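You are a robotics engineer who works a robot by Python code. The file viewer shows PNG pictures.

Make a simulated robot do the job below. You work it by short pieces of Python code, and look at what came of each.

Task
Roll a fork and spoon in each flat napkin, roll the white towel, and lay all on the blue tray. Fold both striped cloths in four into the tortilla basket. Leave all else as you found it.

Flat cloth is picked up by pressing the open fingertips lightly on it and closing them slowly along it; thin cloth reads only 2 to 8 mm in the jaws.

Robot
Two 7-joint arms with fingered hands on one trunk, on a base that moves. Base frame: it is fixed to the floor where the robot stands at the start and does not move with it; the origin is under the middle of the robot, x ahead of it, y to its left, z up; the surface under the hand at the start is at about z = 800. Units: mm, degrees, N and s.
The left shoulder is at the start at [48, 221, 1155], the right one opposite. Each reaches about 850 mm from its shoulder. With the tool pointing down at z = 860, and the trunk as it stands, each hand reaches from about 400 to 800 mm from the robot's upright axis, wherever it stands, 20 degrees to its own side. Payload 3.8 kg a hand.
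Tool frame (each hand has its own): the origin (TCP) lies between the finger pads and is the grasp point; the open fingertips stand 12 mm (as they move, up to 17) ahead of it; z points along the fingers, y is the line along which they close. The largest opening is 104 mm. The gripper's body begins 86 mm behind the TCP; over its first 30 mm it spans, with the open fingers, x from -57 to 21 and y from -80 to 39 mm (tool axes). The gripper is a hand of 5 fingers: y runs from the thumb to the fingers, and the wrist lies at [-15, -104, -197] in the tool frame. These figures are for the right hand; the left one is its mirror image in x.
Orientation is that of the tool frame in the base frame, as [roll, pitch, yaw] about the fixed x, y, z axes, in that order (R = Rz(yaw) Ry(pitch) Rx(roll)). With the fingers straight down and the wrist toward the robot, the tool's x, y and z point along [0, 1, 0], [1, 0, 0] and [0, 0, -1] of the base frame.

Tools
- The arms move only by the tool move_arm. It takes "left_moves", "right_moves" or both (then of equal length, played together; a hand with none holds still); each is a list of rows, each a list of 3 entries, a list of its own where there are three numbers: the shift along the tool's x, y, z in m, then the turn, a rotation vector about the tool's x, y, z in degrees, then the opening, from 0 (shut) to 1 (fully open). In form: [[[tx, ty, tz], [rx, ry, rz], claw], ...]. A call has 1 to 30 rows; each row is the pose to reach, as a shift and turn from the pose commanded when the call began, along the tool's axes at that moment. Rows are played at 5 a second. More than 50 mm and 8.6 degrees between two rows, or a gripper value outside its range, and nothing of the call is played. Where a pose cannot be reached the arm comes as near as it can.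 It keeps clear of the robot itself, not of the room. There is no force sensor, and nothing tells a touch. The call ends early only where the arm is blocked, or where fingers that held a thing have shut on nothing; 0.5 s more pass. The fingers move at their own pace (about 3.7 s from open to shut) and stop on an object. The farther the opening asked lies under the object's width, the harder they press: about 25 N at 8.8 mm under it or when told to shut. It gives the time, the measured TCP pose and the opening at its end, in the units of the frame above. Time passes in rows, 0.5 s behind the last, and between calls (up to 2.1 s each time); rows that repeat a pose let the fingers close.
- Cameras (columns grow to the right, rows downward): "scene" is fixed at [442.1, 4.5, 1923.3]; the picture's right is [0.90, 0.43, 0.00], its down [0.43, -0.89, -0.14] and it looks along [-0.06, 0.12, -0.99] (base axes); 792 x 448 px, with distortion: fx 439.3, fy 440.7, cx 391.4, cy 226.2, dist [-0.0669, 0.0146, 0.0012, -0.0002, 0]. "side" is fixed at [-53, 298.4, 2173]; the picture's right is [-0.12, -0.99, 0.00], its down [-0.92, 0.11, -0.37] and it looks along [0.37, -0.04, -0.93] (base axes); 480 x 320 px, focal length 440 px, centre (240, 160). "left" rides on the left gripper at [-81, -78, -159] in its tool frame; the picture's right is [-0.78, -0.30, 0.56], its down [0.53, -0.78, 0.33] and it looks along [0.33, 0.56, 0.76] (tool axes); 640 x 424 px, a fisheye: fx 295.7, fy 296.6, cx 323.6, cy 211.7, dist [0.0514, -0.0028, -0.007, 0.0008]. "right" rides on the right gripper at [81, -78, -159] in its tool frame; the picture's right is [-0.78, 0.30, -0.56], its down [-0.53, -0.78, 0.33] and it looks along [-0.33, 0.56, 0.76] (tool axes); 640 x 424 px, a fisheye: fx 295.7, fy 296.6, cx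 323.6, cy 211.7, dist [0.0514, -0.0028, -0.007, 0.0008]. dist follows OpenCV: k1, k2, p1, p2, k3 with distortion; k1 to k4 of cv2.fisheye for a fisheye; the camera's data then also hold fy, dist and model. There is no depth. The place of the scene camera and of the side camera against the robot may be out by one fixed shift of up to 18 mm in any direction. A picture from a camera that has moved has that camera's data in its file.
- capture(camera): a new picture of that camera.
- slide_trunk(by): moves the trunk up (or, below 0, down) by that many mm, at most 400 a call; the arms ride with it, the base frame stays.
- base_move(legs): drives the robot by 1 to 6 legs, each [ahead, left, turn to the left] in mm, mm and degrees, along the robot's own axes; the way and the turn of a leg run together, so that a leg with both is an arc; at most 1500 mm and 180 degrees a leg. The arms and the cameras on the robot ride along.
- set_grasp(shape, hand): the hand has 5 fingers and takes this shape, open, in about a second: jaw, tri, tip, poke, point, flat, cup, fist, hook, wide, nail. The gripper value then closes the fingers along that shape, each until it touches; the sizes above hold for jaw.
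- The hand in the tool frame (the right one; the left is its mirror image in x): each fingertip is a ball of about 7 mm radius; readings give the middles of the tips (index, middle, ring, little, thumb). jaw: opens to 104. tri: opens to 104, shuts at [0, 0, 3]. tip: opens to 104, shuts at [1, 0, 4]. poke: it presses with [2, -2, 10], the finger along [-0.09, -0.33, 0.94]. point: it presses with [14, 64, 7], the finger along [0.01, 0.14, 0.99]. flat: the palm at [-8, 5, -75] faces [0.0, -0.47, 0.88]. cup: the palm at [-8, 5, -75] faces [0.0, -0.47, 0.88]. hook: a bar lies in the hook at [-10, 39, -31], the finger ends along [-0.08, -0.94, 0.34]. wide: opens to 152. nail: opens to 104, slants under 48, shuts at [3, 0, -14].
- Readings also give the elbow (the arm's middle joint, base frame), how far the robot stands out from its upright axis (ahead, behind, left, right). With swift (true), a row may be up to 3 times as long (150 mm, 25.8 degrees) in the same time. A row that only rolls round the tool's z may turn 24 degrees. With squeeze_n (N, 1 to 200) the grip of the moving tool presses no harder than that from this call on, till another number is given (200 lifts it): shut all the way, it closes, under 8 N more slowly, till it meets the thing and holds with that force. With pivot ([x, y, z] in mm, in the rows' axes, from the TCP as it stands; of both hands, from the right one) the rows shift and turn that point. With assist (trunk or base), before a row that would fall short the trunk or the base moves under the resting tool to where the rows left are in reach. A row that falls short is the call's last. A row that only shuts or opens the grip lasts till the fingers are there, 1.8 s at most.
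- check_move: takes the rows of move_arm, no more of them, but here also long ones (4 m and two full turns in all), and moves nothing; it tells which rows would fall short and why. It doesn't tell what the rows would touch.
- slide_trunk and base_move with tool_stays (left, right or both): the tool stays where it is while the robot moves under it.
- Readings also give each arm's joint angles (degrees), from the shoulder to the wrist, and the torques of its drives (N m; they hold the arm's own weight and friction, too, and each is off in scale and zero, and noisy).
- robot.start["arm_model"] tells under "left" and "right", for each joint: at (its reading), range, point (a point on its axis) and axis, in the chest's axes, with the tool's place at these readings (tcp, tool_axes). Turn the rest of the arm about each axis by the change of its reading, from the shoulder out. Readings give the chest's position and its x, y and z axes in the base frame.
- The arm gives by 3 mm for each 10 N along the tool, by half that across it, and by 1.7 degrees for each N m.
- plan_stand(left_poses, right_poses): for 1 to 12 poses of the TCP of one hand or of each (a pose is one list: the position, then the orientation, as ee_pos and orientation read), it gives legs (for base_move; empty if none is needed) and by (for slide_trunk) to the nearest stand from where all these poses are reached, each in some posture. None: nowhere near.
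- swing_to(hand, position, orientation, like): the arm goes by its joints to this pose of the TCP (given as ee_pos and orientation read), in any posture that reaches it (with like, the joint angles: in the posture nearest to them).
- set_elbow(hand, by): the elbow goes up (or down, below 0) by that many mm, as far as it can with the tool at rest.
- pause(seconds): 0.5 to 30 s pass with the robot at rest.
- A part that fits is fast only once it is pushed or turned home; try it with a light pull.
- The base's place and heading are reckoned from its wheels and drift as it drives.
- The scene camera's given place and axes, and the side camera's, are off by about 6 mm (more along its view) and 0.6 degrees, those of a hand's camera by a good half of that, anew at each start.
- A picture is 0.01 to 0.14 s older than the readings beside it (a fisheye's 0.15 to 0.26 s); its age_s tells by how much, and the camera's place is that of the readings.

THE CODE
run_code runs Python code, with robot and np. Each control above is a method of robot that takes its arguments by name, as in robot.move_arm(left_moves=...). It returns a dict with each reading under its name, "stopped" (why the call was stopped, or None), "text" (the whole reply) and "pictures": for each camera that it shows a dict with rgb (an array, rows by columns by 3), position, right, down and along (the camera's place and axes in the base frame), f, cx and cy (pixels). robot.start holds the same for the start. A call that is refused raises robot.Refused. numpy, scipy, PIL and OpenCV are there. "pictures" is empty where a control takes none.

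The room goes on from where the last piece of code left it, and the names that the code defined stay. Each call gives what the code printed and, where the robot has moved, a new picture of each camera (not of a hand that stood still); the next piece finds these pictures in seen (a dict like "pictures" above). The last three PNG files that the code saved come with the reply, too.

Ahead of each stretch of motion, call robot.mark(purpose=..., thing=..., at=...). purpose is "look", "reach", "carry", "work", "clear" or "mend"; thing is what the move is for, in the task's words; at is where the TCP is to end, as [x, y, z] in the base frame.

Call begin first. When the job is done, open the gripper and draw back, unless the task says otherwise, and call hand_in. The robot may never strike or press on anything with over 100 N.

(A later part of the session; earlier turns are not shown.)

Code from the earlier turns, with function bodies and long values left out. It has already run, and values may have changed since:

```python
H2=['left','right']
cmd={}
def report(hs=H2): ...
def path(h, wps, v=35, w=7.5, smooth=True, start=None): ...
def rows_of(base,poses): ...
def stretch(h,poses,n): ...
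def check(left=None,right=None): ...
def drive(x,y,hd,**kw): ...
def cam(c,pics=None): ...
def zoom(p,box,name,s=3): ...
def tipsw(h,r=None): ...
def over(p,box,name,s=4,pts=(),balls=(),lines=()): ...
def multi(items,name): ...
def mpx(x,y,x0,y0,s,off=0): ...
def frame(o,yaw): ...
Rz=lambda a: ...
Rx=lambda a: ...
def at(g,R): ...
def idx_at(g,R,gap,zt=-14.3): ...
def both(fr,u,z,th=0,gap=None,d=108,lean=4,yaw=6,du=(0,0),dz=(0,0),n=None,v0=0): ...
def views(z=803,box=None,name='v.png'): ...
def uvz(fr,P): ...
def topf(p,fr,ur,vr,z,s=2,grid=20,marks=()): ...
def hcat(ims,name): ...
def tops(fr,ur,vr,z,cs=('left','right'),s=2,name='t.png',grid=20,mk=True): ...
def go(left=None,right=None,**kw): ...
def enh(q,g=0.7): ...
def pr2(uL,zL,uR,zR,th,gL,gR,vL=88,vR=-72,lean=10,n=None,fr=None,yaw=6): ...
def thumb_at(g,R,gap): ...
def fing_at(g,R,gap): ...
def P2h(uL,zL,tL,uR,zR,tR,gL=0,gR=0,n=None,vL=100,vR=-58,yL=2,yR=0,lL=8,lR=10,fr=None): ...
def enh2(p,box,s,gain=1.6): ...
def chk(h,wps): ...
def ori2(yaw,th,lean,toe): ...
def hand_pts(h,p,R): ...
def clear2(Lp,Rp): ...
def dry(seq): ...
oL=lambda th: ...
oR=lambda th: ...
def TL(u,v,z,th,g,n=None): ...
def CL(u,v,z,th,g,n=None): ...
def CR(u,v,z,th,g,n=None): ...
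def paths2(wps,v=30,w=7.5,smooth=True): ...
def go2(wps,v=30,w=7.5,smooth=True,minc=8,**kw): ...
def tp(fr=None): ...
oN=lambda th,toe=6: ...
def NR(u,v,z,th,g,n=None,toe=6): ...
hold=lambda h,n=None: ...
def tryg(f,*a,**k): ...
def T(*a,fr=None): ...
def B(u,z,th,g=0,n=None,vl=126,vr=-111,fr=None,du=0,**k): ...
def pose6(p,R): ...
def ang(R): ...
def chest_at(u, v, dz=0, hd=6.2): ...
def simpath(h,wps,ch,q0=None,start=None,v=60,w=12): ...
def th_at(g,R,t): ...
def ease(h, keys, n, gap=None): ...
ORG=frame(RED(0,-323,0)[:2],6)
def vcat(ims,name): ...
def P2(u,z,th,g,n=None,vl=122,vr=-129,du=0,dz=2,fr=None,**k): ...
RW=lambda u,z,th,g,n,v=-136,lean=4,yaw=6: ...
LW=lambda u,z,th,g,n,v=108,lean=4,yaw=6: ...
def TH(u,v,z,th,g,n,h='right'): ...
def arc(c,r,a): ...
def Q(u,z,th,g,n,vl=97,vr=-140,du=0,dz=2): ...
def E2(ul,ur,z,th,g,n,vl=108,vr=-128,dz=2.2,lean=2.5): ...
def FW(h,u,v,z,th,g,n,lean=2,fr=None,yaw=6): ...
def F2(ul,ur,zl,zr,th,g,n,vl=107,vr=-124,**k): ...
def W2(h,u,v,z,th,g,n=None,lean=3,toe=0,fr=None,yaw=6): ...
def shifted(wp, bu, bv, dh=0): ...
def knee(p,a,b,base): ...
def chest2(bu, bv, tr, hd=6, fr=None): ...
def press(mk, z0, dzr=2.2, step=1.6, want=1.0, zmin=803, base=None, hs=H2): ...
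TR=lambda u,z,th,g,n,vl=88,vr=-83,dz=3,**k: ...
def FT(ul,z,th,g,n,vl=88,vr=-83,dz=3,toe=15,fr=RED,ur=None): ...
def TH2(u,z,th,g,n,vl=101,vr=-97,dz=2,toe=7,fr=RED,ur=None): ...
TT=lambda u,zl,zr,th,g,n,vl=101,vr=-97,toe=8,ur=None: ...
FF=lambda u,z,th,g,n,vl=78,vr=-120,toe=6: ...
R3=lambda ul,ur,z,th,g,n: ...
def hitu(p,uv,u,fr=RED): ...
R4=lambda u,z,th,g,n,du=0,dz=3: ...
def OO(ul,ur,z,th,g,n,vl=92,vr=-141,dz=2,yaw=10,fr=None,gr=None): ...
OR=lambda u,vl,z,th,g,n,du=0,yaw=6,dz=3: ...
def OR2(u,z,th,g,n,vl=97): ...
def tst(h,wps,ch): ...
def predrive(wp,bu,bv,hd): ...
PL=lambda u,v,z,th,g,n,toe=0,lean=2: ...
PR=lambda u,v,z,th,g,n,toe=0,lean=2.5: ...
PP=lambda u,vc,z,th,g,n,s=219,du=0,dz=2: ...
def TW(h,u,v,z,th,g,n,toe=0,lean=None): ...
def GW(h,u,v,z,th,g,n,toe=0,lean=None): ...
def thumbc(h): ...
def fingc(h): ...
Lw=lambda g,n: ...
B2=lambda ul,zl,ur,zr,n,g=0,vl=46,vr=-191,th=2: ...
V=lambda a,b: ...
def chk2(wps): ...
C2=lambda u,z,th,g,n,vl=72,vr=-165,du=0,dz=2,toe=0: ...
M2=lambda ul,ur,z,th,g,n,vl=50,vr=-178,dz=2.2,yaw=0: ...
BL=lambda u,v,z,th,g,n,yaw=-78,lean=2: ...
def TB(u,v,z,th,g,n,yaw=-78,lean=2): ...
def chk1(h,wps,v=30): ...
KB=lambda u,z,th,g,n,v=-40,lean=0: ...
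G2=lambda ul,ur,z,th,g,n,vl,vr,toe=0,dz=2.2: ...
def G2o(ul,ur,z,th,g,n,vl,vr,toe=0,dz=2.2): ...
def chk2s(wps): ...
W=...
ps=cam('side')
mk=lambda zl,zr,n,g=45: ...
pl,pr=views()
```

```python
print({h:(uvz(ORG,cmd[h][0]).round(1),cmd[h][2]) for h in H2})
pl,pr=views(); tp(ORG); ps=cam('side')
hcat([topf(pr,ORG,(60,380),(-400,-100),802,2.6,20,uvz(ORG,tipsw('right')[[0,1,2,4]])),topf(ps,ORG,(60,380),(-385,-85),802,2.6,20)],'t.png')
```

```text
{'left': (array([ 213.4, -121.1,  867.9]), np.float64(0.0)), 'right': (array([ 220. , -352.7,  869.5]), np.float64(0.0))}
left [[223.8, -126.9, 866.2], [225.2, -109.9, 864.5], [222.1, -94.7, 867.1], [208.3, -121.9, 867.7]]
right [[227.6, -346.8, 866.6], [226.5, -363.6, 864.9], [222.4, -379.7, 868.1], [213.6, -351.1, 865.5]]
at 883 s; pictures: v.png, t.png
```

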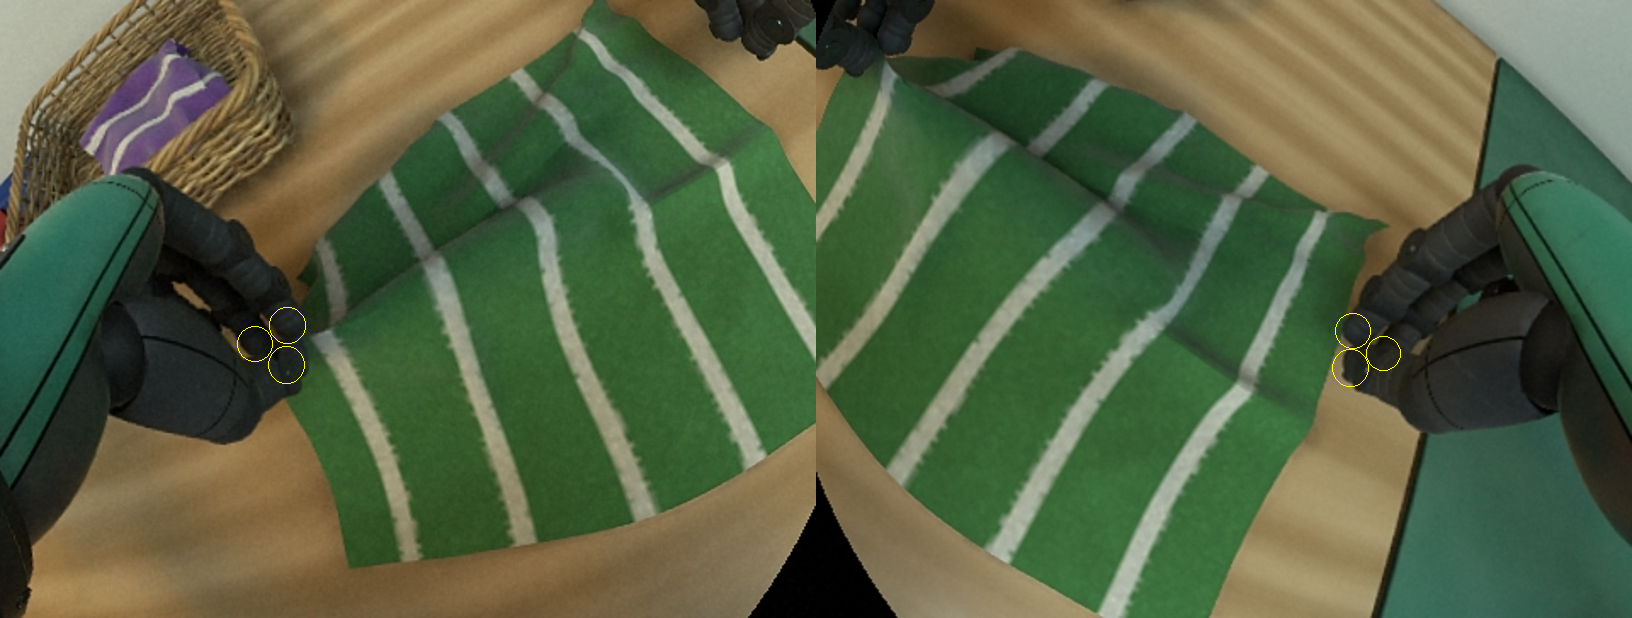

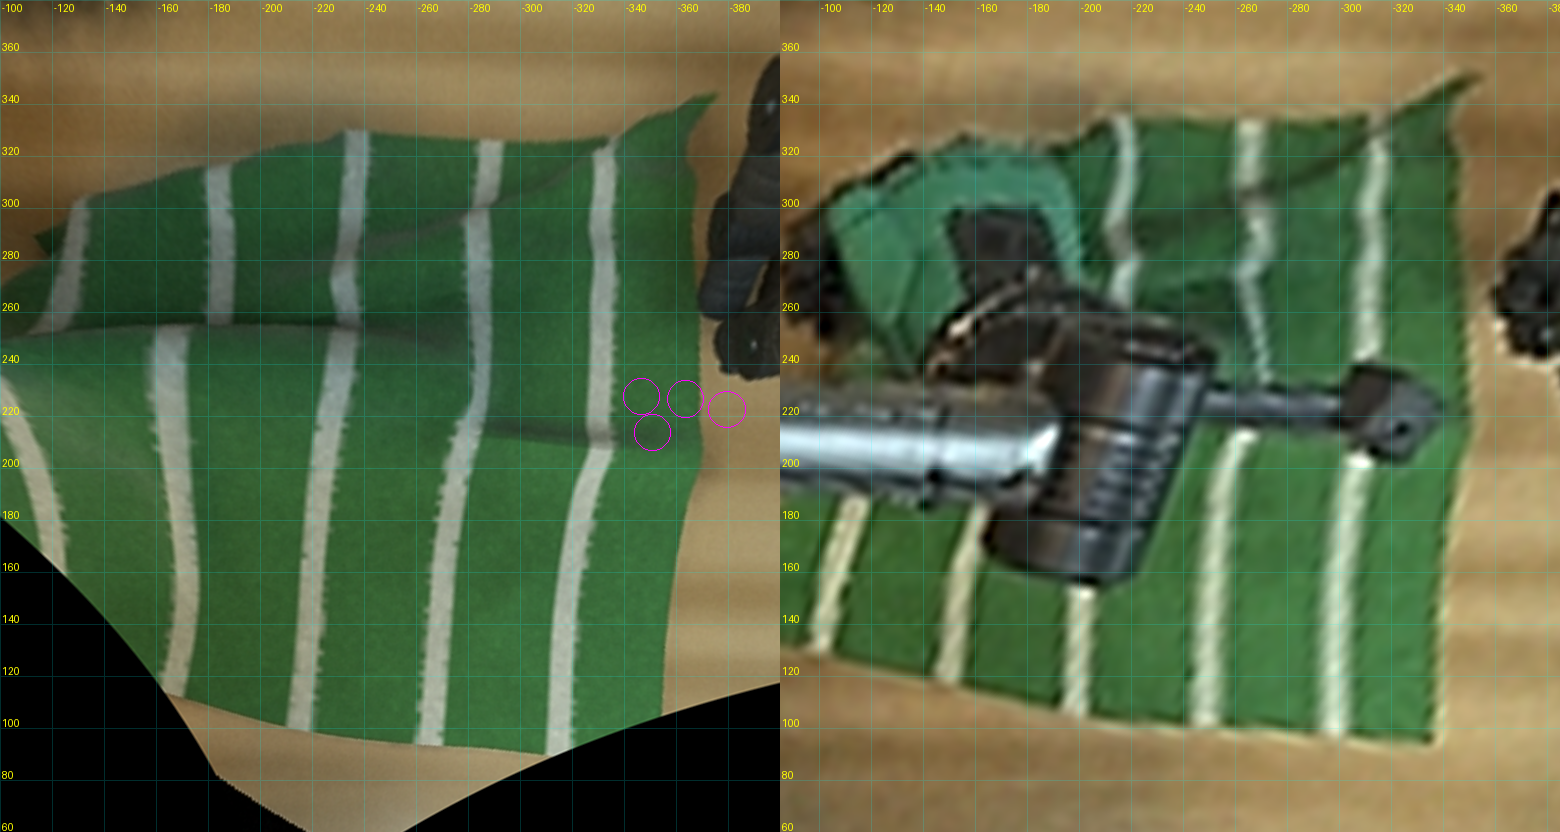

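```python
robot.mark(purpose='mend',thing='green striped cloth',at=list(map(float,ORG(211,-345,811))))
mk=lambda zl,zr,n,g=45,zL=845:[W2('left',212,-122,zL,2,0,n,lean=2,yaw=6),W2('right',211,-345,zr,1.2,g,n,lean=1.5,yaw=4)]
go2([mk(0,835,5,34,856),mk(0,816,4)],squeeze_n=8,quiet=True)
_,zr=press(lambda a,b,n:mk(a,b,1),809.6,dzr=2.2,step=1.4,want=1.6,hs=('right',))
go(None,path('right',[mk(0,zr,10,0)[1],mk(0,zr,5,0)[1]]),squeeze_n=8,quiet=True); report(('right',))
pl,pr=views(); tp(ORG)
```

```text
809.6 811.8 {'right': np.float64(0.6)} [9.73]
809.6 810.4 {'right': np.float64(2.1)} [8.13]
right t 890.9 pos [ 563.  -452.1  810.8] err [0.3 0.2 0.4] rot err [ 0.1 -0.1  0.1] gap 11.4 
   q [87.8, 48.3, -93.7, 113.6, 42.4, -60.8, 67.0] elb [264.2, -742.0, 1061.1] 
   tq [9.03, 0.79, 9.23, -0.39, -0.54, -0.13, 0.0] 
   tips [[5.9, 8.3, 2.1], [-10.7, 11.6, 4.0], [-27.1, 7.7, 0.2], [-42.8, 10.0, -12.2], [1.0, -4.7, -0.2]]
left [[222.8, -128.1, 843.1], [222.3, -111.4, 841.9], [219.3, -95.8, 843.6], [208.5, -123.8, 845.5]]
right [[219.9, -339.2, 809.1], [222.7, -355.8, 806.8], [218.1, -372.2, 810.0], [206.7, -343.7, 810.9]]
at 891 s; pictures: scene, right, left, side, v.png
```

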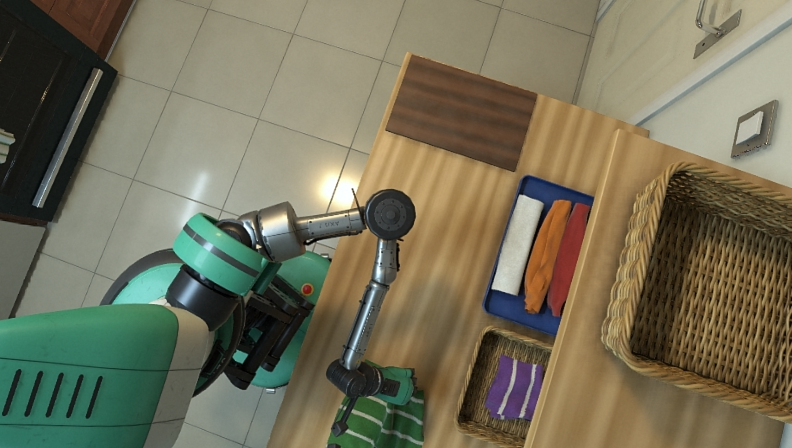

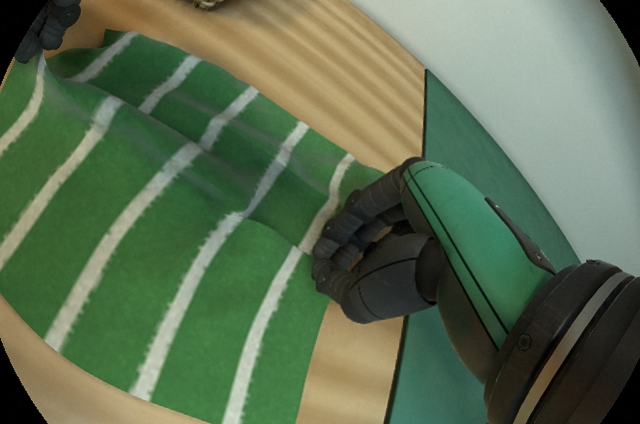

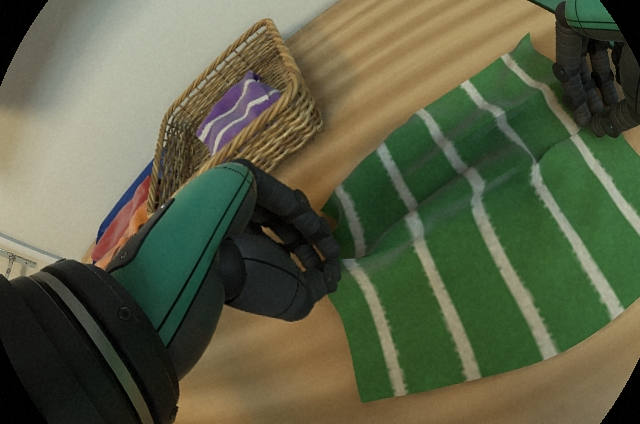

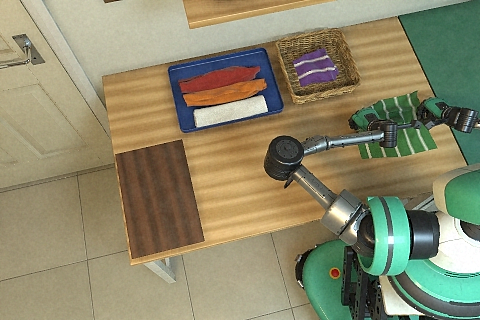

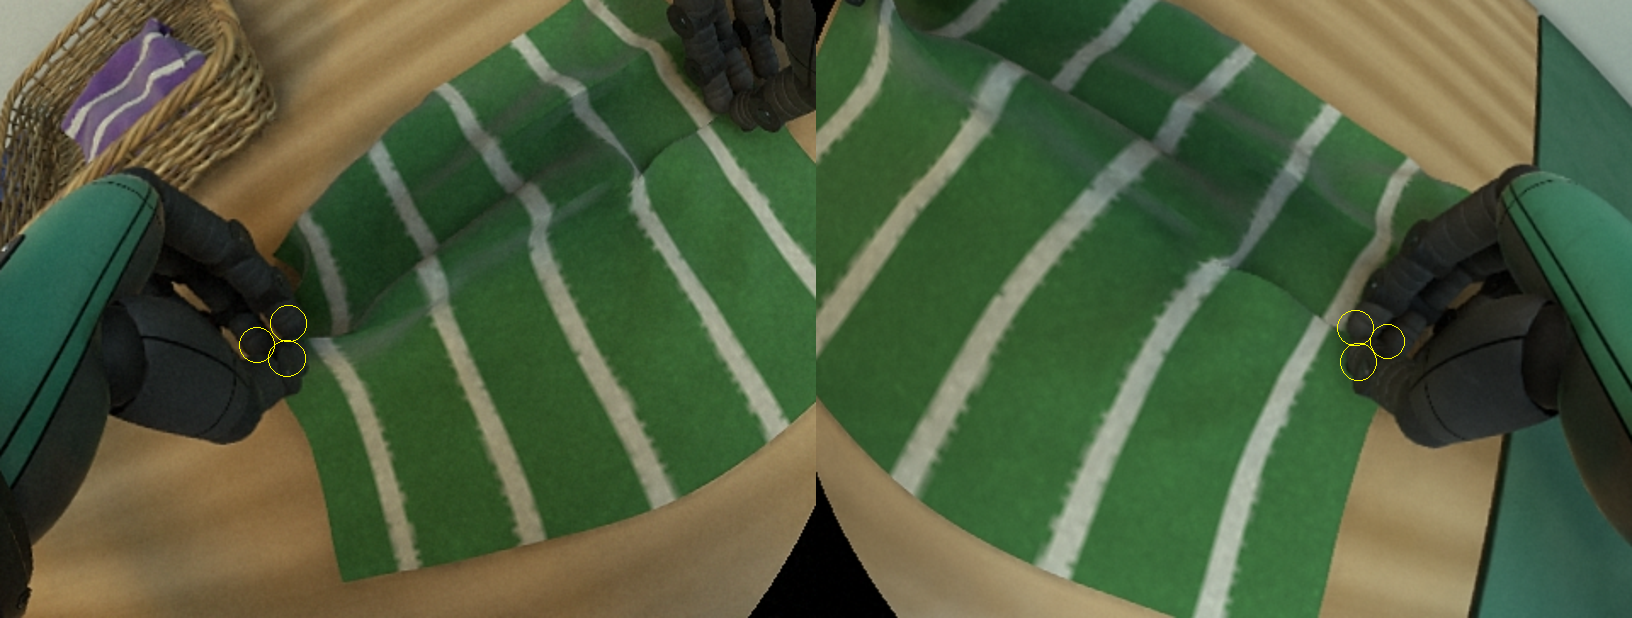

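```python
hcat([enh2(pl,(520,70,640,180),7),enh2(pr,(240,190,370,310),6.4)],'e.png')
hcat([topf(pr,ORG,(60,380),(-400,-100),802,2.6,20,uvz(ORG,tipsw('right')[[0,1,2,4]])),topf(cam('side'),ORG,(60,380),(-385,-85),802,2.6,20)],'t.png')
```

```text
at 891 s; pictures: e.png, t.png
```

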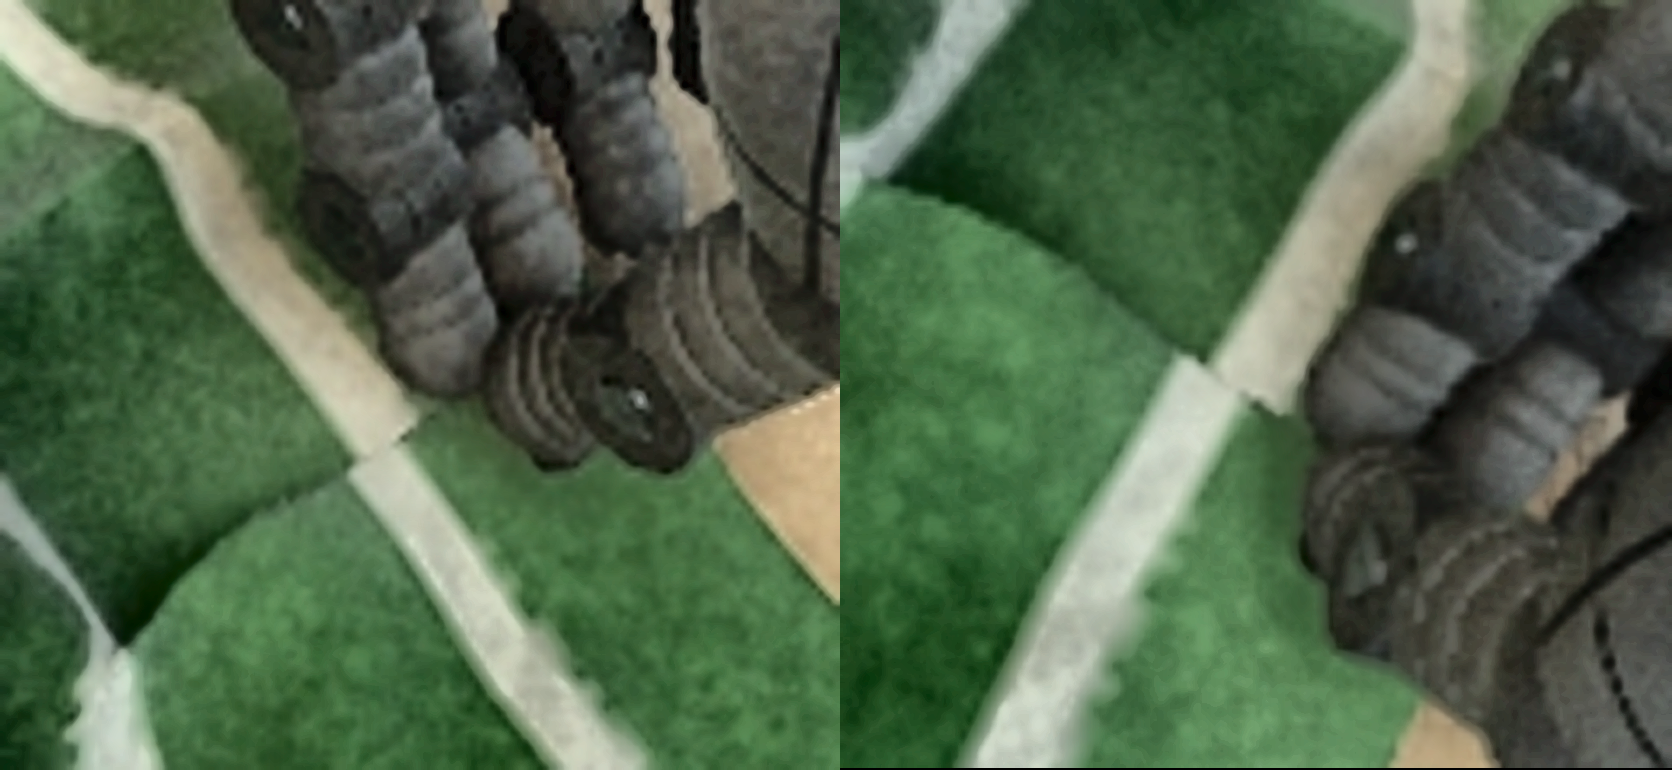

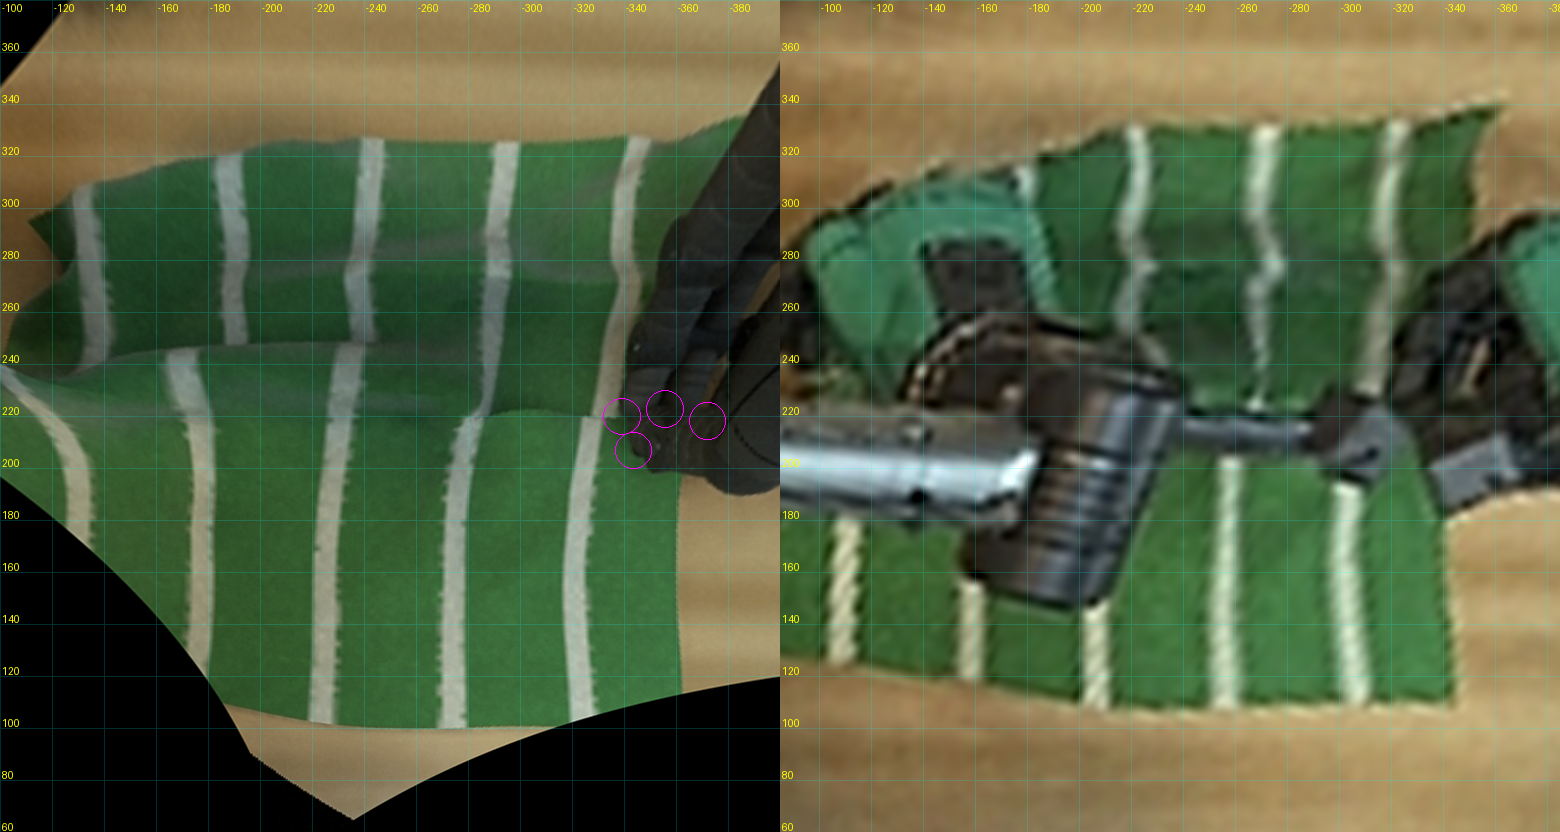

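```python
RW=lambda u,z,g,n,th=0.3:W2('right',u,-343,z,th,g,n,lean=1.0,yaw=5)
go(None,path('right',[RW(212,817,0,2),RW(219,819,44,8),RW(219,819,44,1),RW(219,811.4,44,2)]),squeeze_n=4,quiet=True); report(('right',))
pr=cam('right'); pl=cam('left'); a=[enh2(pl,(520,60,640,170),3.6),enh2(pr,(240,190,380,330),3)]
go(None,path('right',[RW(219,811.4,0,12),RW(219,811.4,0,4)]),squeeze_n=4,quiet=True); report(('right',))
pl,pr=views(); tp(ORG)
hcat(a+[enh2(pl,(520,60,640,170),3.6),enh2(pr,(240,190,380,330),3)],'e.png')
```

```text
right t 894.5 pos [ 570.3 -449.5  812.4] err [-0.1 -0.   1. ] rot err [ 0.2 -0.1  0.1] gap 42.9 
   q [89.7, 46.7, -94.7, 111.5, 45.2, -60.3, 65.0] elb [272.0, -737.9, 1065.0] 
   tq [9.17, 0.34, 9.39, -0.76, -0.65, -0.07, 0.0] 
   tips [[6.0, 29.0, 3.9], [-10.7, 29.1, 4.3], [-28.2, 30.1, 0.0], [-42.4, 31.3, -12.0], [1.0, -29.8, 2.5]]
right t 898.0 pos [ 570.2 -449.6  811.5] err [-0.2 -0.1  0.1] rot err [0.2 0.  0.1] gap 20.5 
   q [89.7, 46.7, -94.7, 111.4, 45.2, -60.2, 65.0] elb [272.0, -737.9, 1065.0] 
   tq [9.81, 0.71, 10.22, -0.47, -0.66, 0.01, 0.02] 
   tips [[6.0, 14.8, 3.3], [-10.9, 17.6, 2.8], [-26.7, 12.7, 0.3], [-43.5, 13.9, -11.3], [1.3, -12.0, 1.2]]
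left [[222.8, -128.1, 843.1], [222.3, -111.4, 841.9], [219.3, -95.8, 843.6], [208.5, -123.8, 845.5]]
right [[233.7, -337.3, 808.4], [236.2, -354.2, 808.6], [231.1, -370.0, 810.7], [206.8, -341.6, 810.3]]
at 898 s; pictures: scene, right, side, v.png, e.png
```

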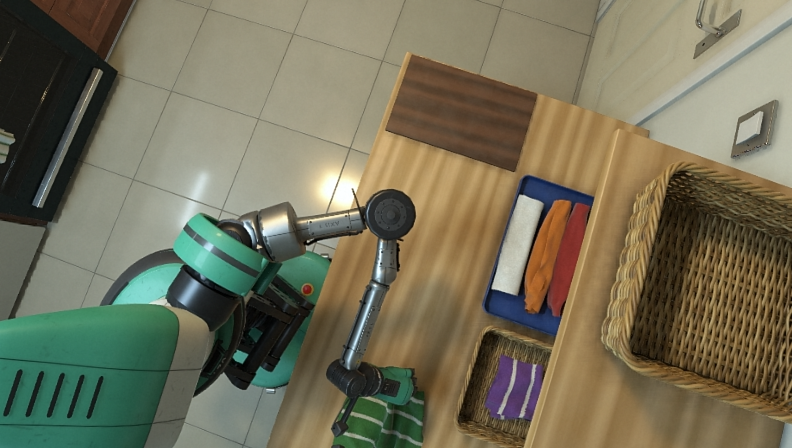

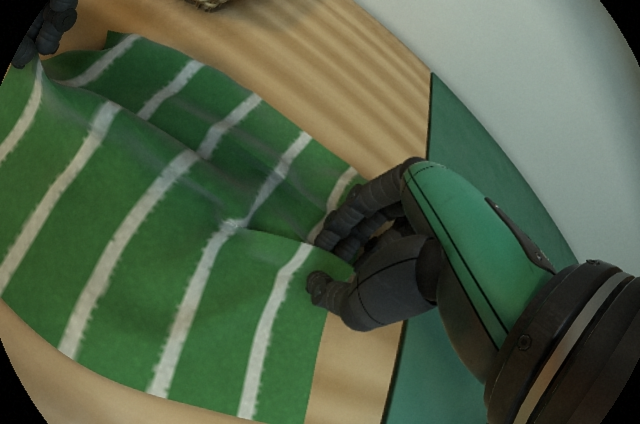

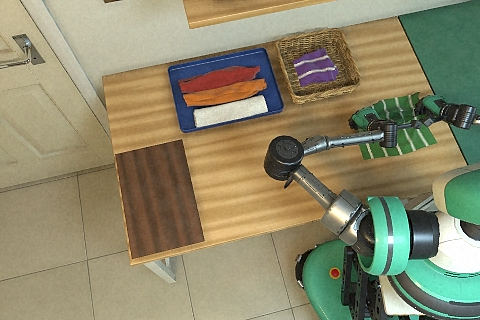

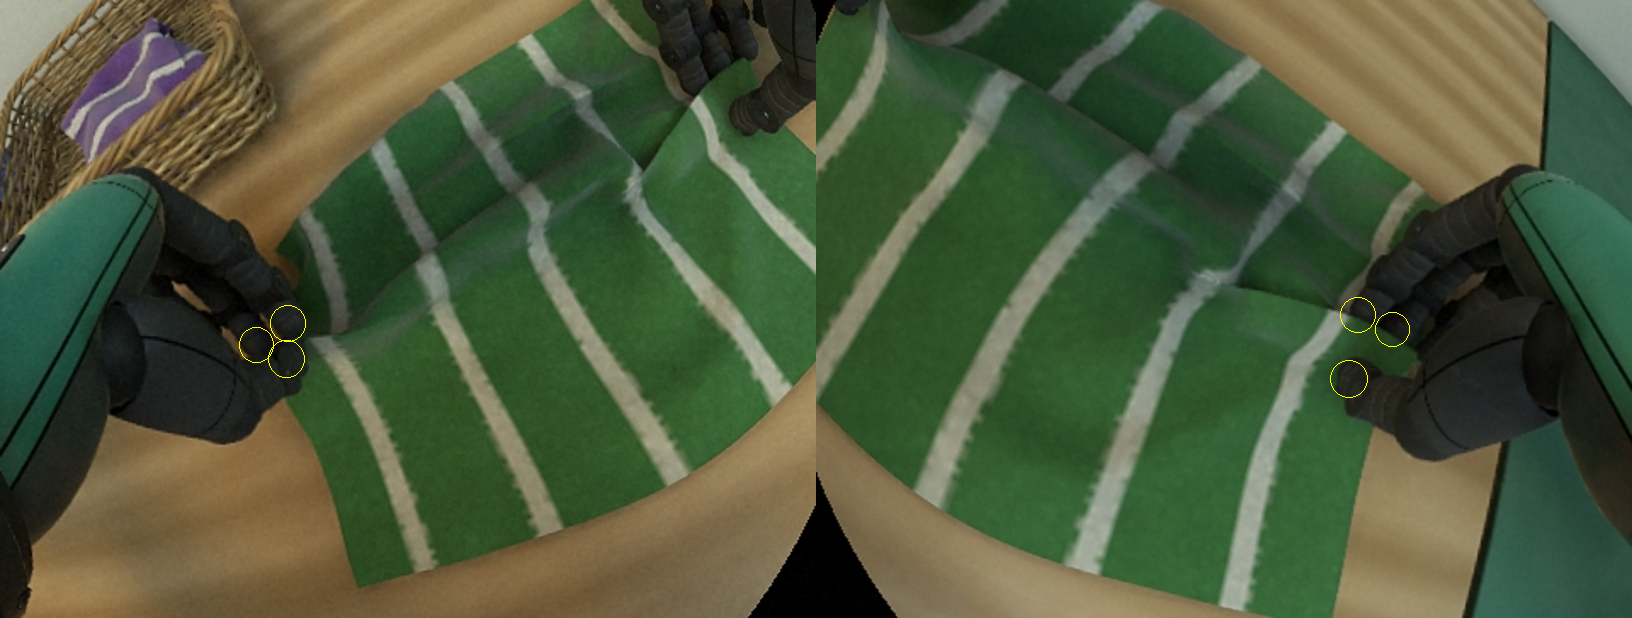

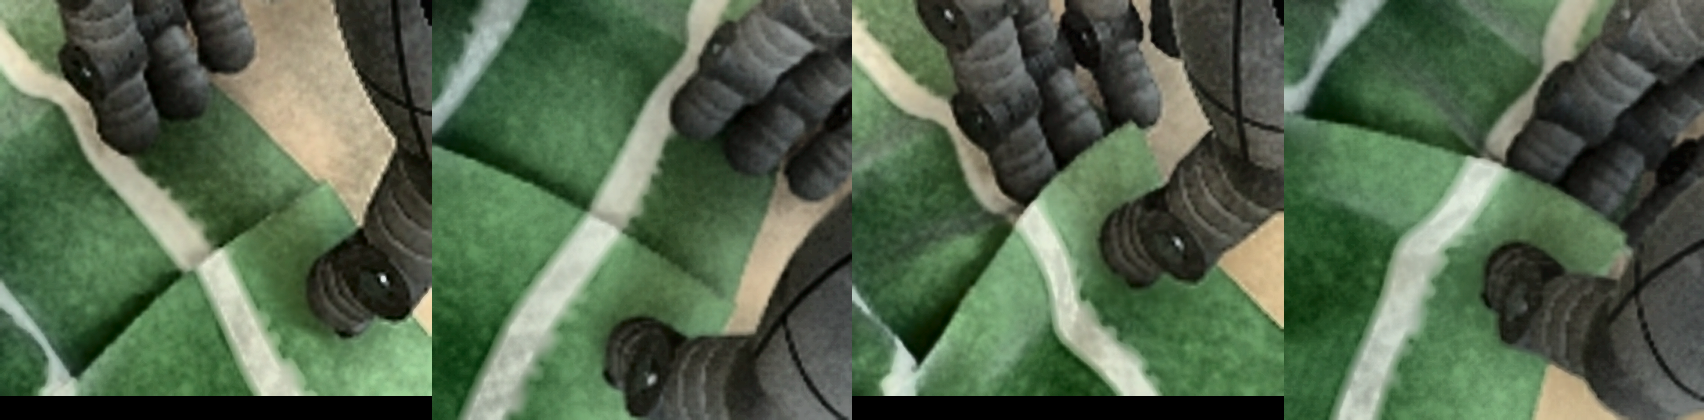

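```python
robot.mark(purpose='work',thing='green striped cloth',at=list(map(float,ORG(216,-345,872))))
LW=lambda u,z,n,th=2,v=-122:W2('left',u,v,z,th,0,n,lean=2,yaw=6)
go2([[LW(212,845,5),RW(219,811.8,0,5)],[LW(212,847,1),RW(219,816,0,1)],[LW(215,872,5),RW(219,874,0,5,th=2)]],squeeze_n=9)
pl,pr=views(); tp(ORG)
```

```text
left t 900.7 pos [ 543.  -230.   871.4] err [-0.3  0.1 -0.6] rot err [-0.   0.2 -0.1] gap 6.5 
   q [100.8, 51.5, -98.6, 128.4, 45.8, -83.7, 96.0] elb [372.1, 101.9, 1106.0] 
   tq [11.95, 0.2, 7.22, -0.26, -0.84, -0.2, -0.04] 
   tips [[-6.2, 9.0, 2.9], [11.2, 7.7, 2.6], [27.5, 6.0, -0.4], [41.7, 7.6, -12.1], [-1.2, -3.5, 1.3]]
right t 900.7 pos [ 570.2 -449.2  874.5] err [-0.2  0.3  0.5] rot err [-0.2 -0.1  0.1] gap 14.4 
   q [94.2, 48.5, -90.1, 115.3, 50.4, -65.6, 62.7] elb [268.1, -744.0, 1085.0] 
   tq [10.0, -0.43, 10.57, -1.12, -0.69, -0.02, -0.02] 
   tips [[6.3, 11.1, 2.7], [-10.8, 11.7, 3.5], [-27.3, 8.5, 0.3], [-42.4, 11.3, -11.6], [1.4, -5.4, -0.2]]
left [[223.7, -128.2, 869.0], [222.5, -110.8, 868.7], [220.8, -94.4, 871.0], [211.2, -123.1, 870.0]]
right [[230.1, -336.6, 872.3], [230.5, -353.7, 871.3], [226.9, -370.1, 874.1], [213.4, -341.2, 874.5]]
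at 901 s; pictures: scene, right, left, side, v.png
```

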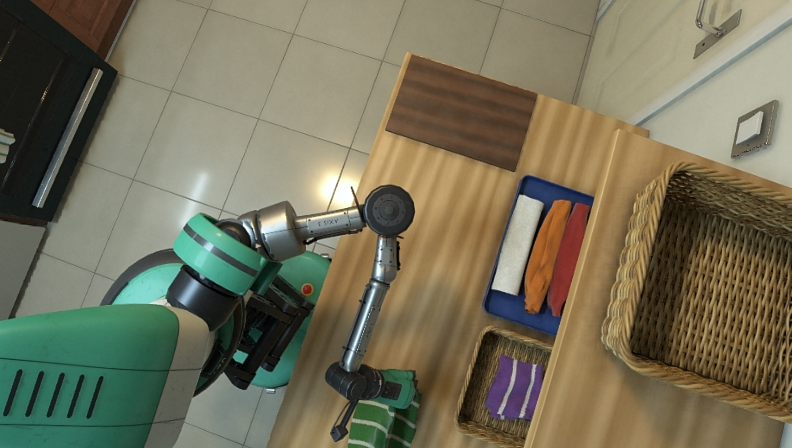

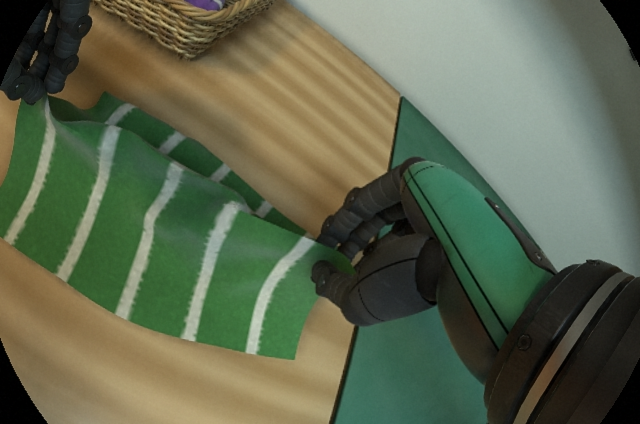

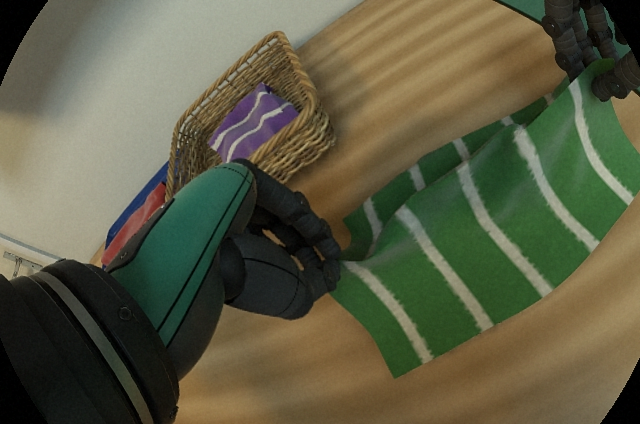

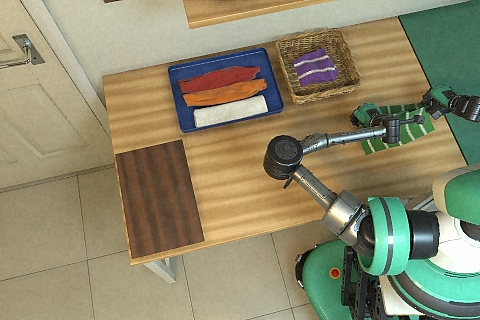

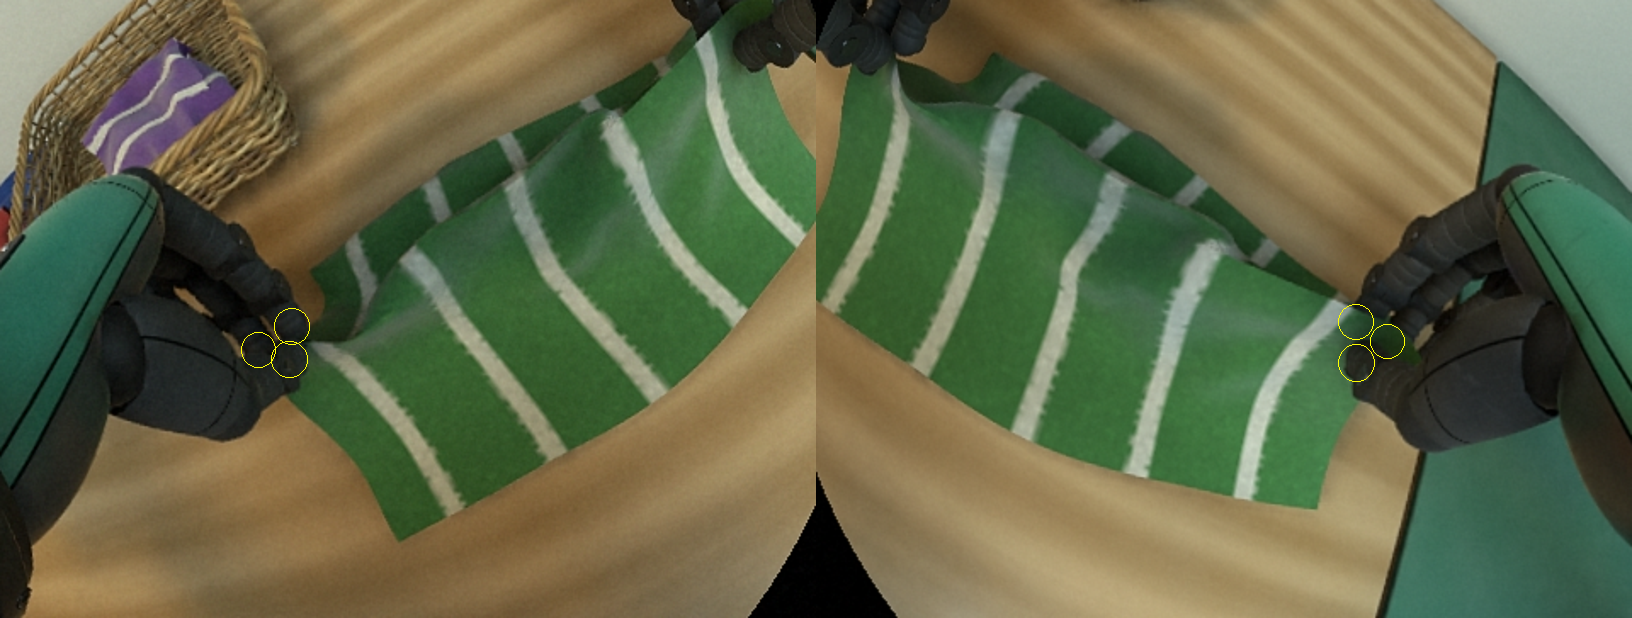

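```python
robot.mark(purpose='work',thing='green striped cloth',at=list(map(float,ORG(192,-122,820))))
H=lambda u,z,th,g,n,dz=-8,du=0:[W2('left',u,-122,z,th,g,n,lean=2,yaw=6),W2('right',u+du,-345,z+dz,th,g,n,lean=2,yaw=5)]
W=[H(240,925,6,0,3,-4),H(306,962,12,0,4),H(306,952,12,0,2),H(294,932,12,0,2),H(214,846,15,0,6,-4,4),H(190,820,15,0,3,2,10)]
chk2(W); go2(W,squeeze_n=9)
pl,pr=views(); tp(ORG)
tops(ORG,(140,350),(-400,-70),802,s=2.4)
```

```text
20 rows; clear 10 every row is in reach
left fingertips at the last pose, as now bent (base frame): [[529.0, -238.0, 819.0], [526.0, -221.0, 818.0], [522.0, -205.0, 820.0], [519.0, -190.0, 832.0], [515.0, -234.0, 818.0]]
right fingertips at the last pose, as now bent (base frame): [[562.0, -446.0, 822.0], [565.0, -463.0, 822.0], [563.0, -479.0, 823.0], [563.0, -496.0, 835.0], [547.0, -453.0, 820.0]]
left t 905.3 pos [ 518.2 -233.   819.7] err [-0.3 -0.3 -0.3] rot err [0.1 0.1 0. ] gap 6.5 
   q [92.8, 48.3, -109.2, 134.3, 17.8, -90.1, 110.1] elb [377.9, 90.0, 1071.8] 
   tq [11.19, 0.65, 6.07, 1.4, -0.99, -0.39, 0.01] 
   tips [[-6.2, 9.0, 2.9], [11.2, 7.7, 2.6], [27.5, 6.0, -0.4], [41.7, 7.6, -12.1], [-1.2, -3.5, 1.3]]
right t 905.3 pos [ 551.6 -453.6  822. ] err [-0.1 -0.2  0. ] rot err [-0.1  0.2 -0. ] gap 14.4 
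   q [83.0, 55.1, -94.4, 123.9, 20.3, -57.5, 78.3] elb [232.1, -763.0, 1050.9] 
   tq [8.02, 1.81, 9.6, -0.17, -0.88, -0.06, 0.01] 
   tips [[6.3, 11.1, 2.7], [-10.8, 11.7, 3.5], [-27.3, 8.5, 0.3], [-42.4, 11.3, -11.6], [1.4, -5.4, -0.2]]
left [[199.1, -128.6, 819.4], [197.9, -111.2, 818.8], [195.6, -94.8, 820.8], [186.6, -123.5, 817.6]]
right [[211.3, -339.0, 822.4], [212.0, -356.0, 821.2], [207.9, -372.6, 823.0], [194.6, -343.7, 820.9]]
at 905 s; pictures: scene, right, left, side, v.png, t.png
```

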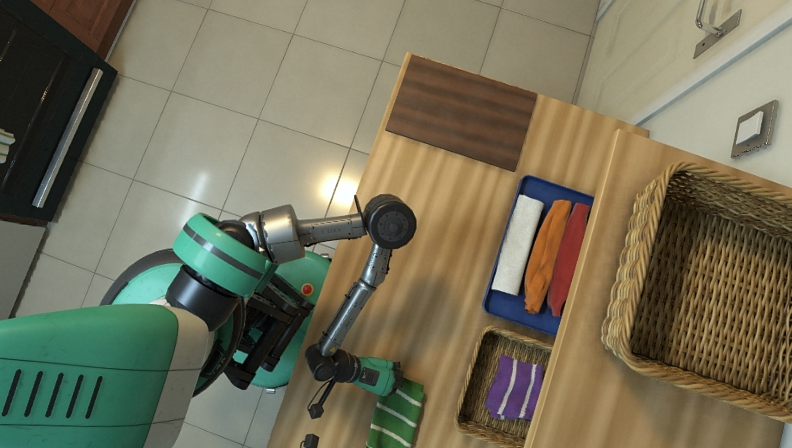

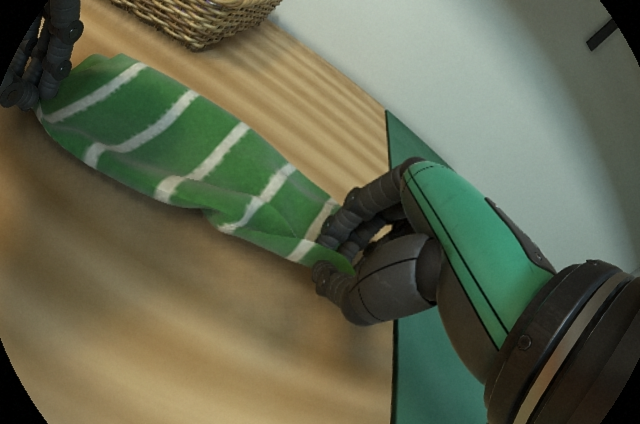

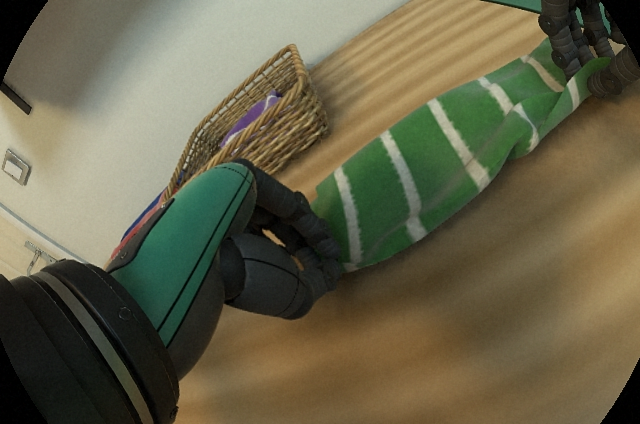

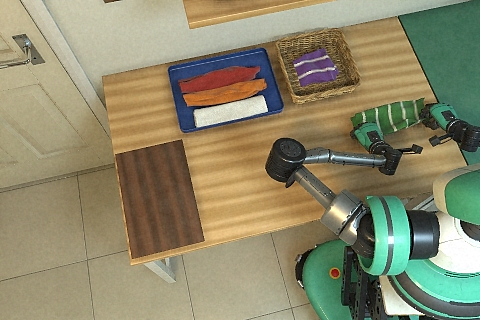

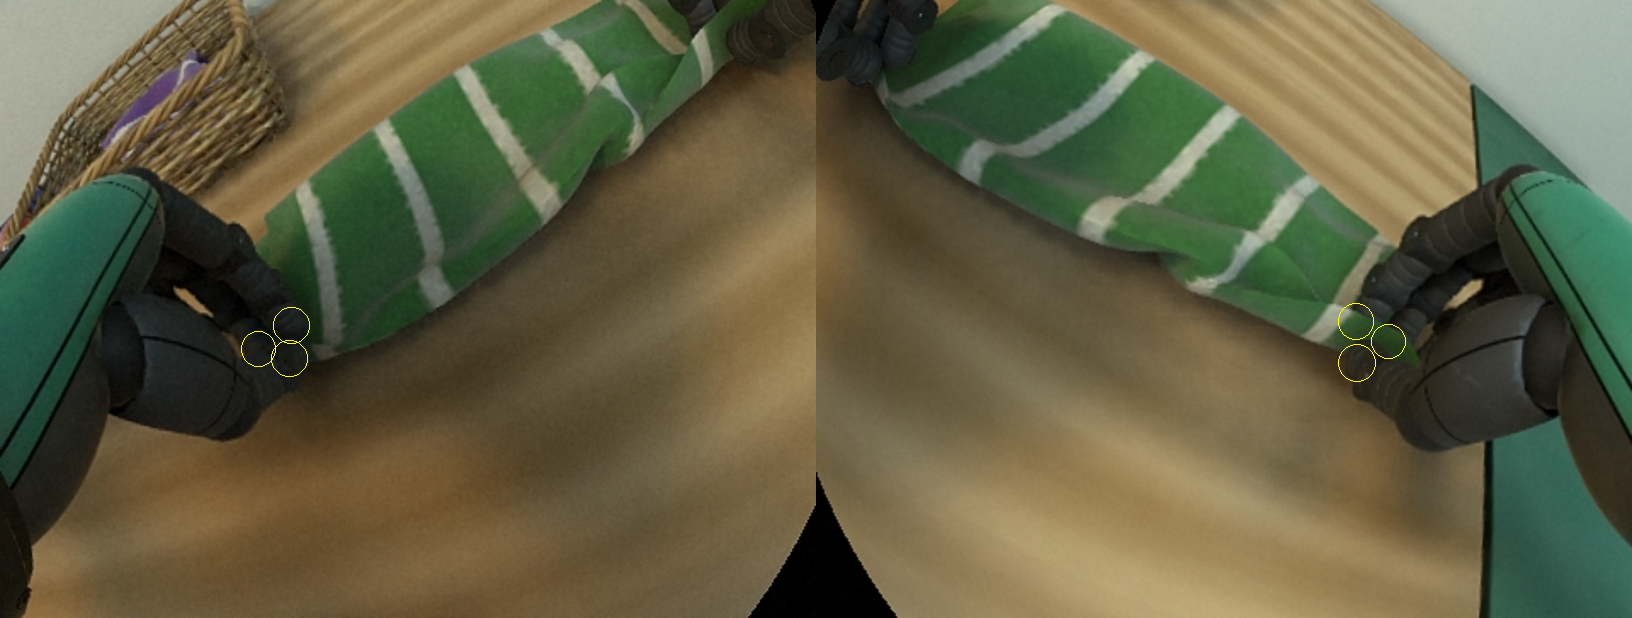

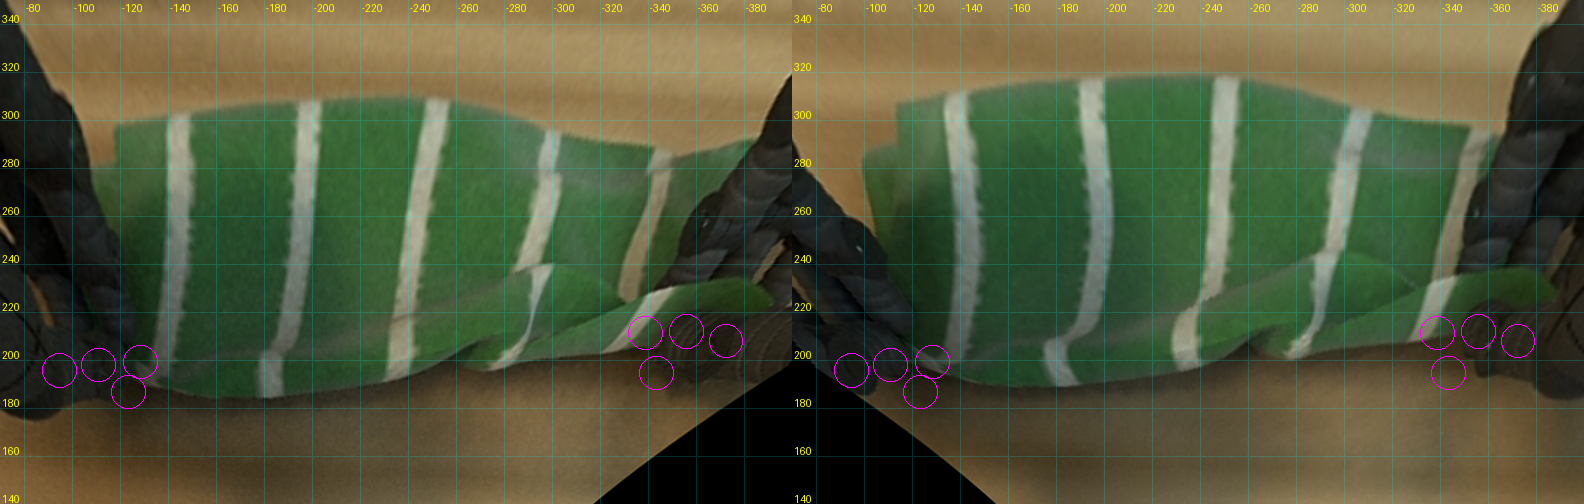

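```python
robot.mark(purpose='clear',thing='green striped cloth',at=list(map(float,ORG(180,-122,850))))
HH=lambda ul,zl,ur,zr,th,g,n,vl=-120,vr=-348:[W2('left',ul,vl,zl,th,g,n,lean=2,yaw=6),W2('right',ur,vr,zr,th,g,n,lean=2,yaw=5)]
W=[HH(187,817,188,819,13,0,2),HH(178,817,172,819,9,26,5),HH(175,820,160,820,7,26,2),HH(180,852,165,854,3,32,3)]
chk2(W); go2(W,squeeze_n=9)
pl,pr=views(); tp(ORG)
tops(ORG,(140,350),(-400,-70),802,s=2.4)
```

```text
12 rows; clear 16 every row is in reach
left fingertips at the last pose, as now bent (base frame): [[518.0, -237.0, 849.0], [515.0, -220.0, 849.0], [512.0, -204.0, 851.0], [511.0, -189.0, 862.0], [505.0, -233.0, 850.0]]
right fingertips at the last pose, as now bent (base frame): [[528.0, -453.0, 852.0], [530.0, -470.0, 851.0], [528.0, -486.0, 853.0], [531.0, -502.0, 865.0], [512.0, -459.0, 854.0]]
left t 908.1 pos [ 508.5 -231.8  852.1] err [ 0.2 -0.   0.1] rot err [ 0.  -0.2 -0.1] gap 32.3 
   q [98.4, 51.6, -101.5, 134.6, 39.5, -86.8, 102.3] elb [371.1, 101.9, 1095.9] 
   tq [12.1, 0.94, 6.76, 0.6, -0.73, -0.32, -0.05] 
   tips [[-6.2, 23.0, 4.0], [10.7, 23.0, 4.4], [26.9, 23.8, 0.4], [41.3, 24.5, -11.3], [-0.7, -23.5, 2.7]]
right t 908.1 pos [ 517.3 -459.7  854.3] err [0.1 0.4 0.3] rot err [ 0.1 -0.2 -0.1] gap 32.7 
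   q [91.1, 57.2, -92.2, 127.4, 43.6, -64.5, 68.8] elb [230.1, -769.0, 1079.1] 
   tq [8.43, 0.55, 9.49, -0.59, -0.77, -0.04, -0.01] 
   tips [[6.3, 23.6, 3.8], [-10.4, 22.9, 4.9], [-26.6, 22.9, 0.2], [-41.7, 25.6, -11.7], [0.0, -24.5, 2.9]]
left [[203.3, -126.4, 849.6], [203.4, -109.6, 848.6], [204.1, -93.2, 852.1], [156.9, -120.8, 848.1]]
right [[189.0, -341.7, 852.1], [188.1, -358.3, 850.3], [187.5, -374.6, 854.4], [140.8, -347.1, 850.0]]
at 908 s; pictures: scene, right, left, side, v.png, t.png
```

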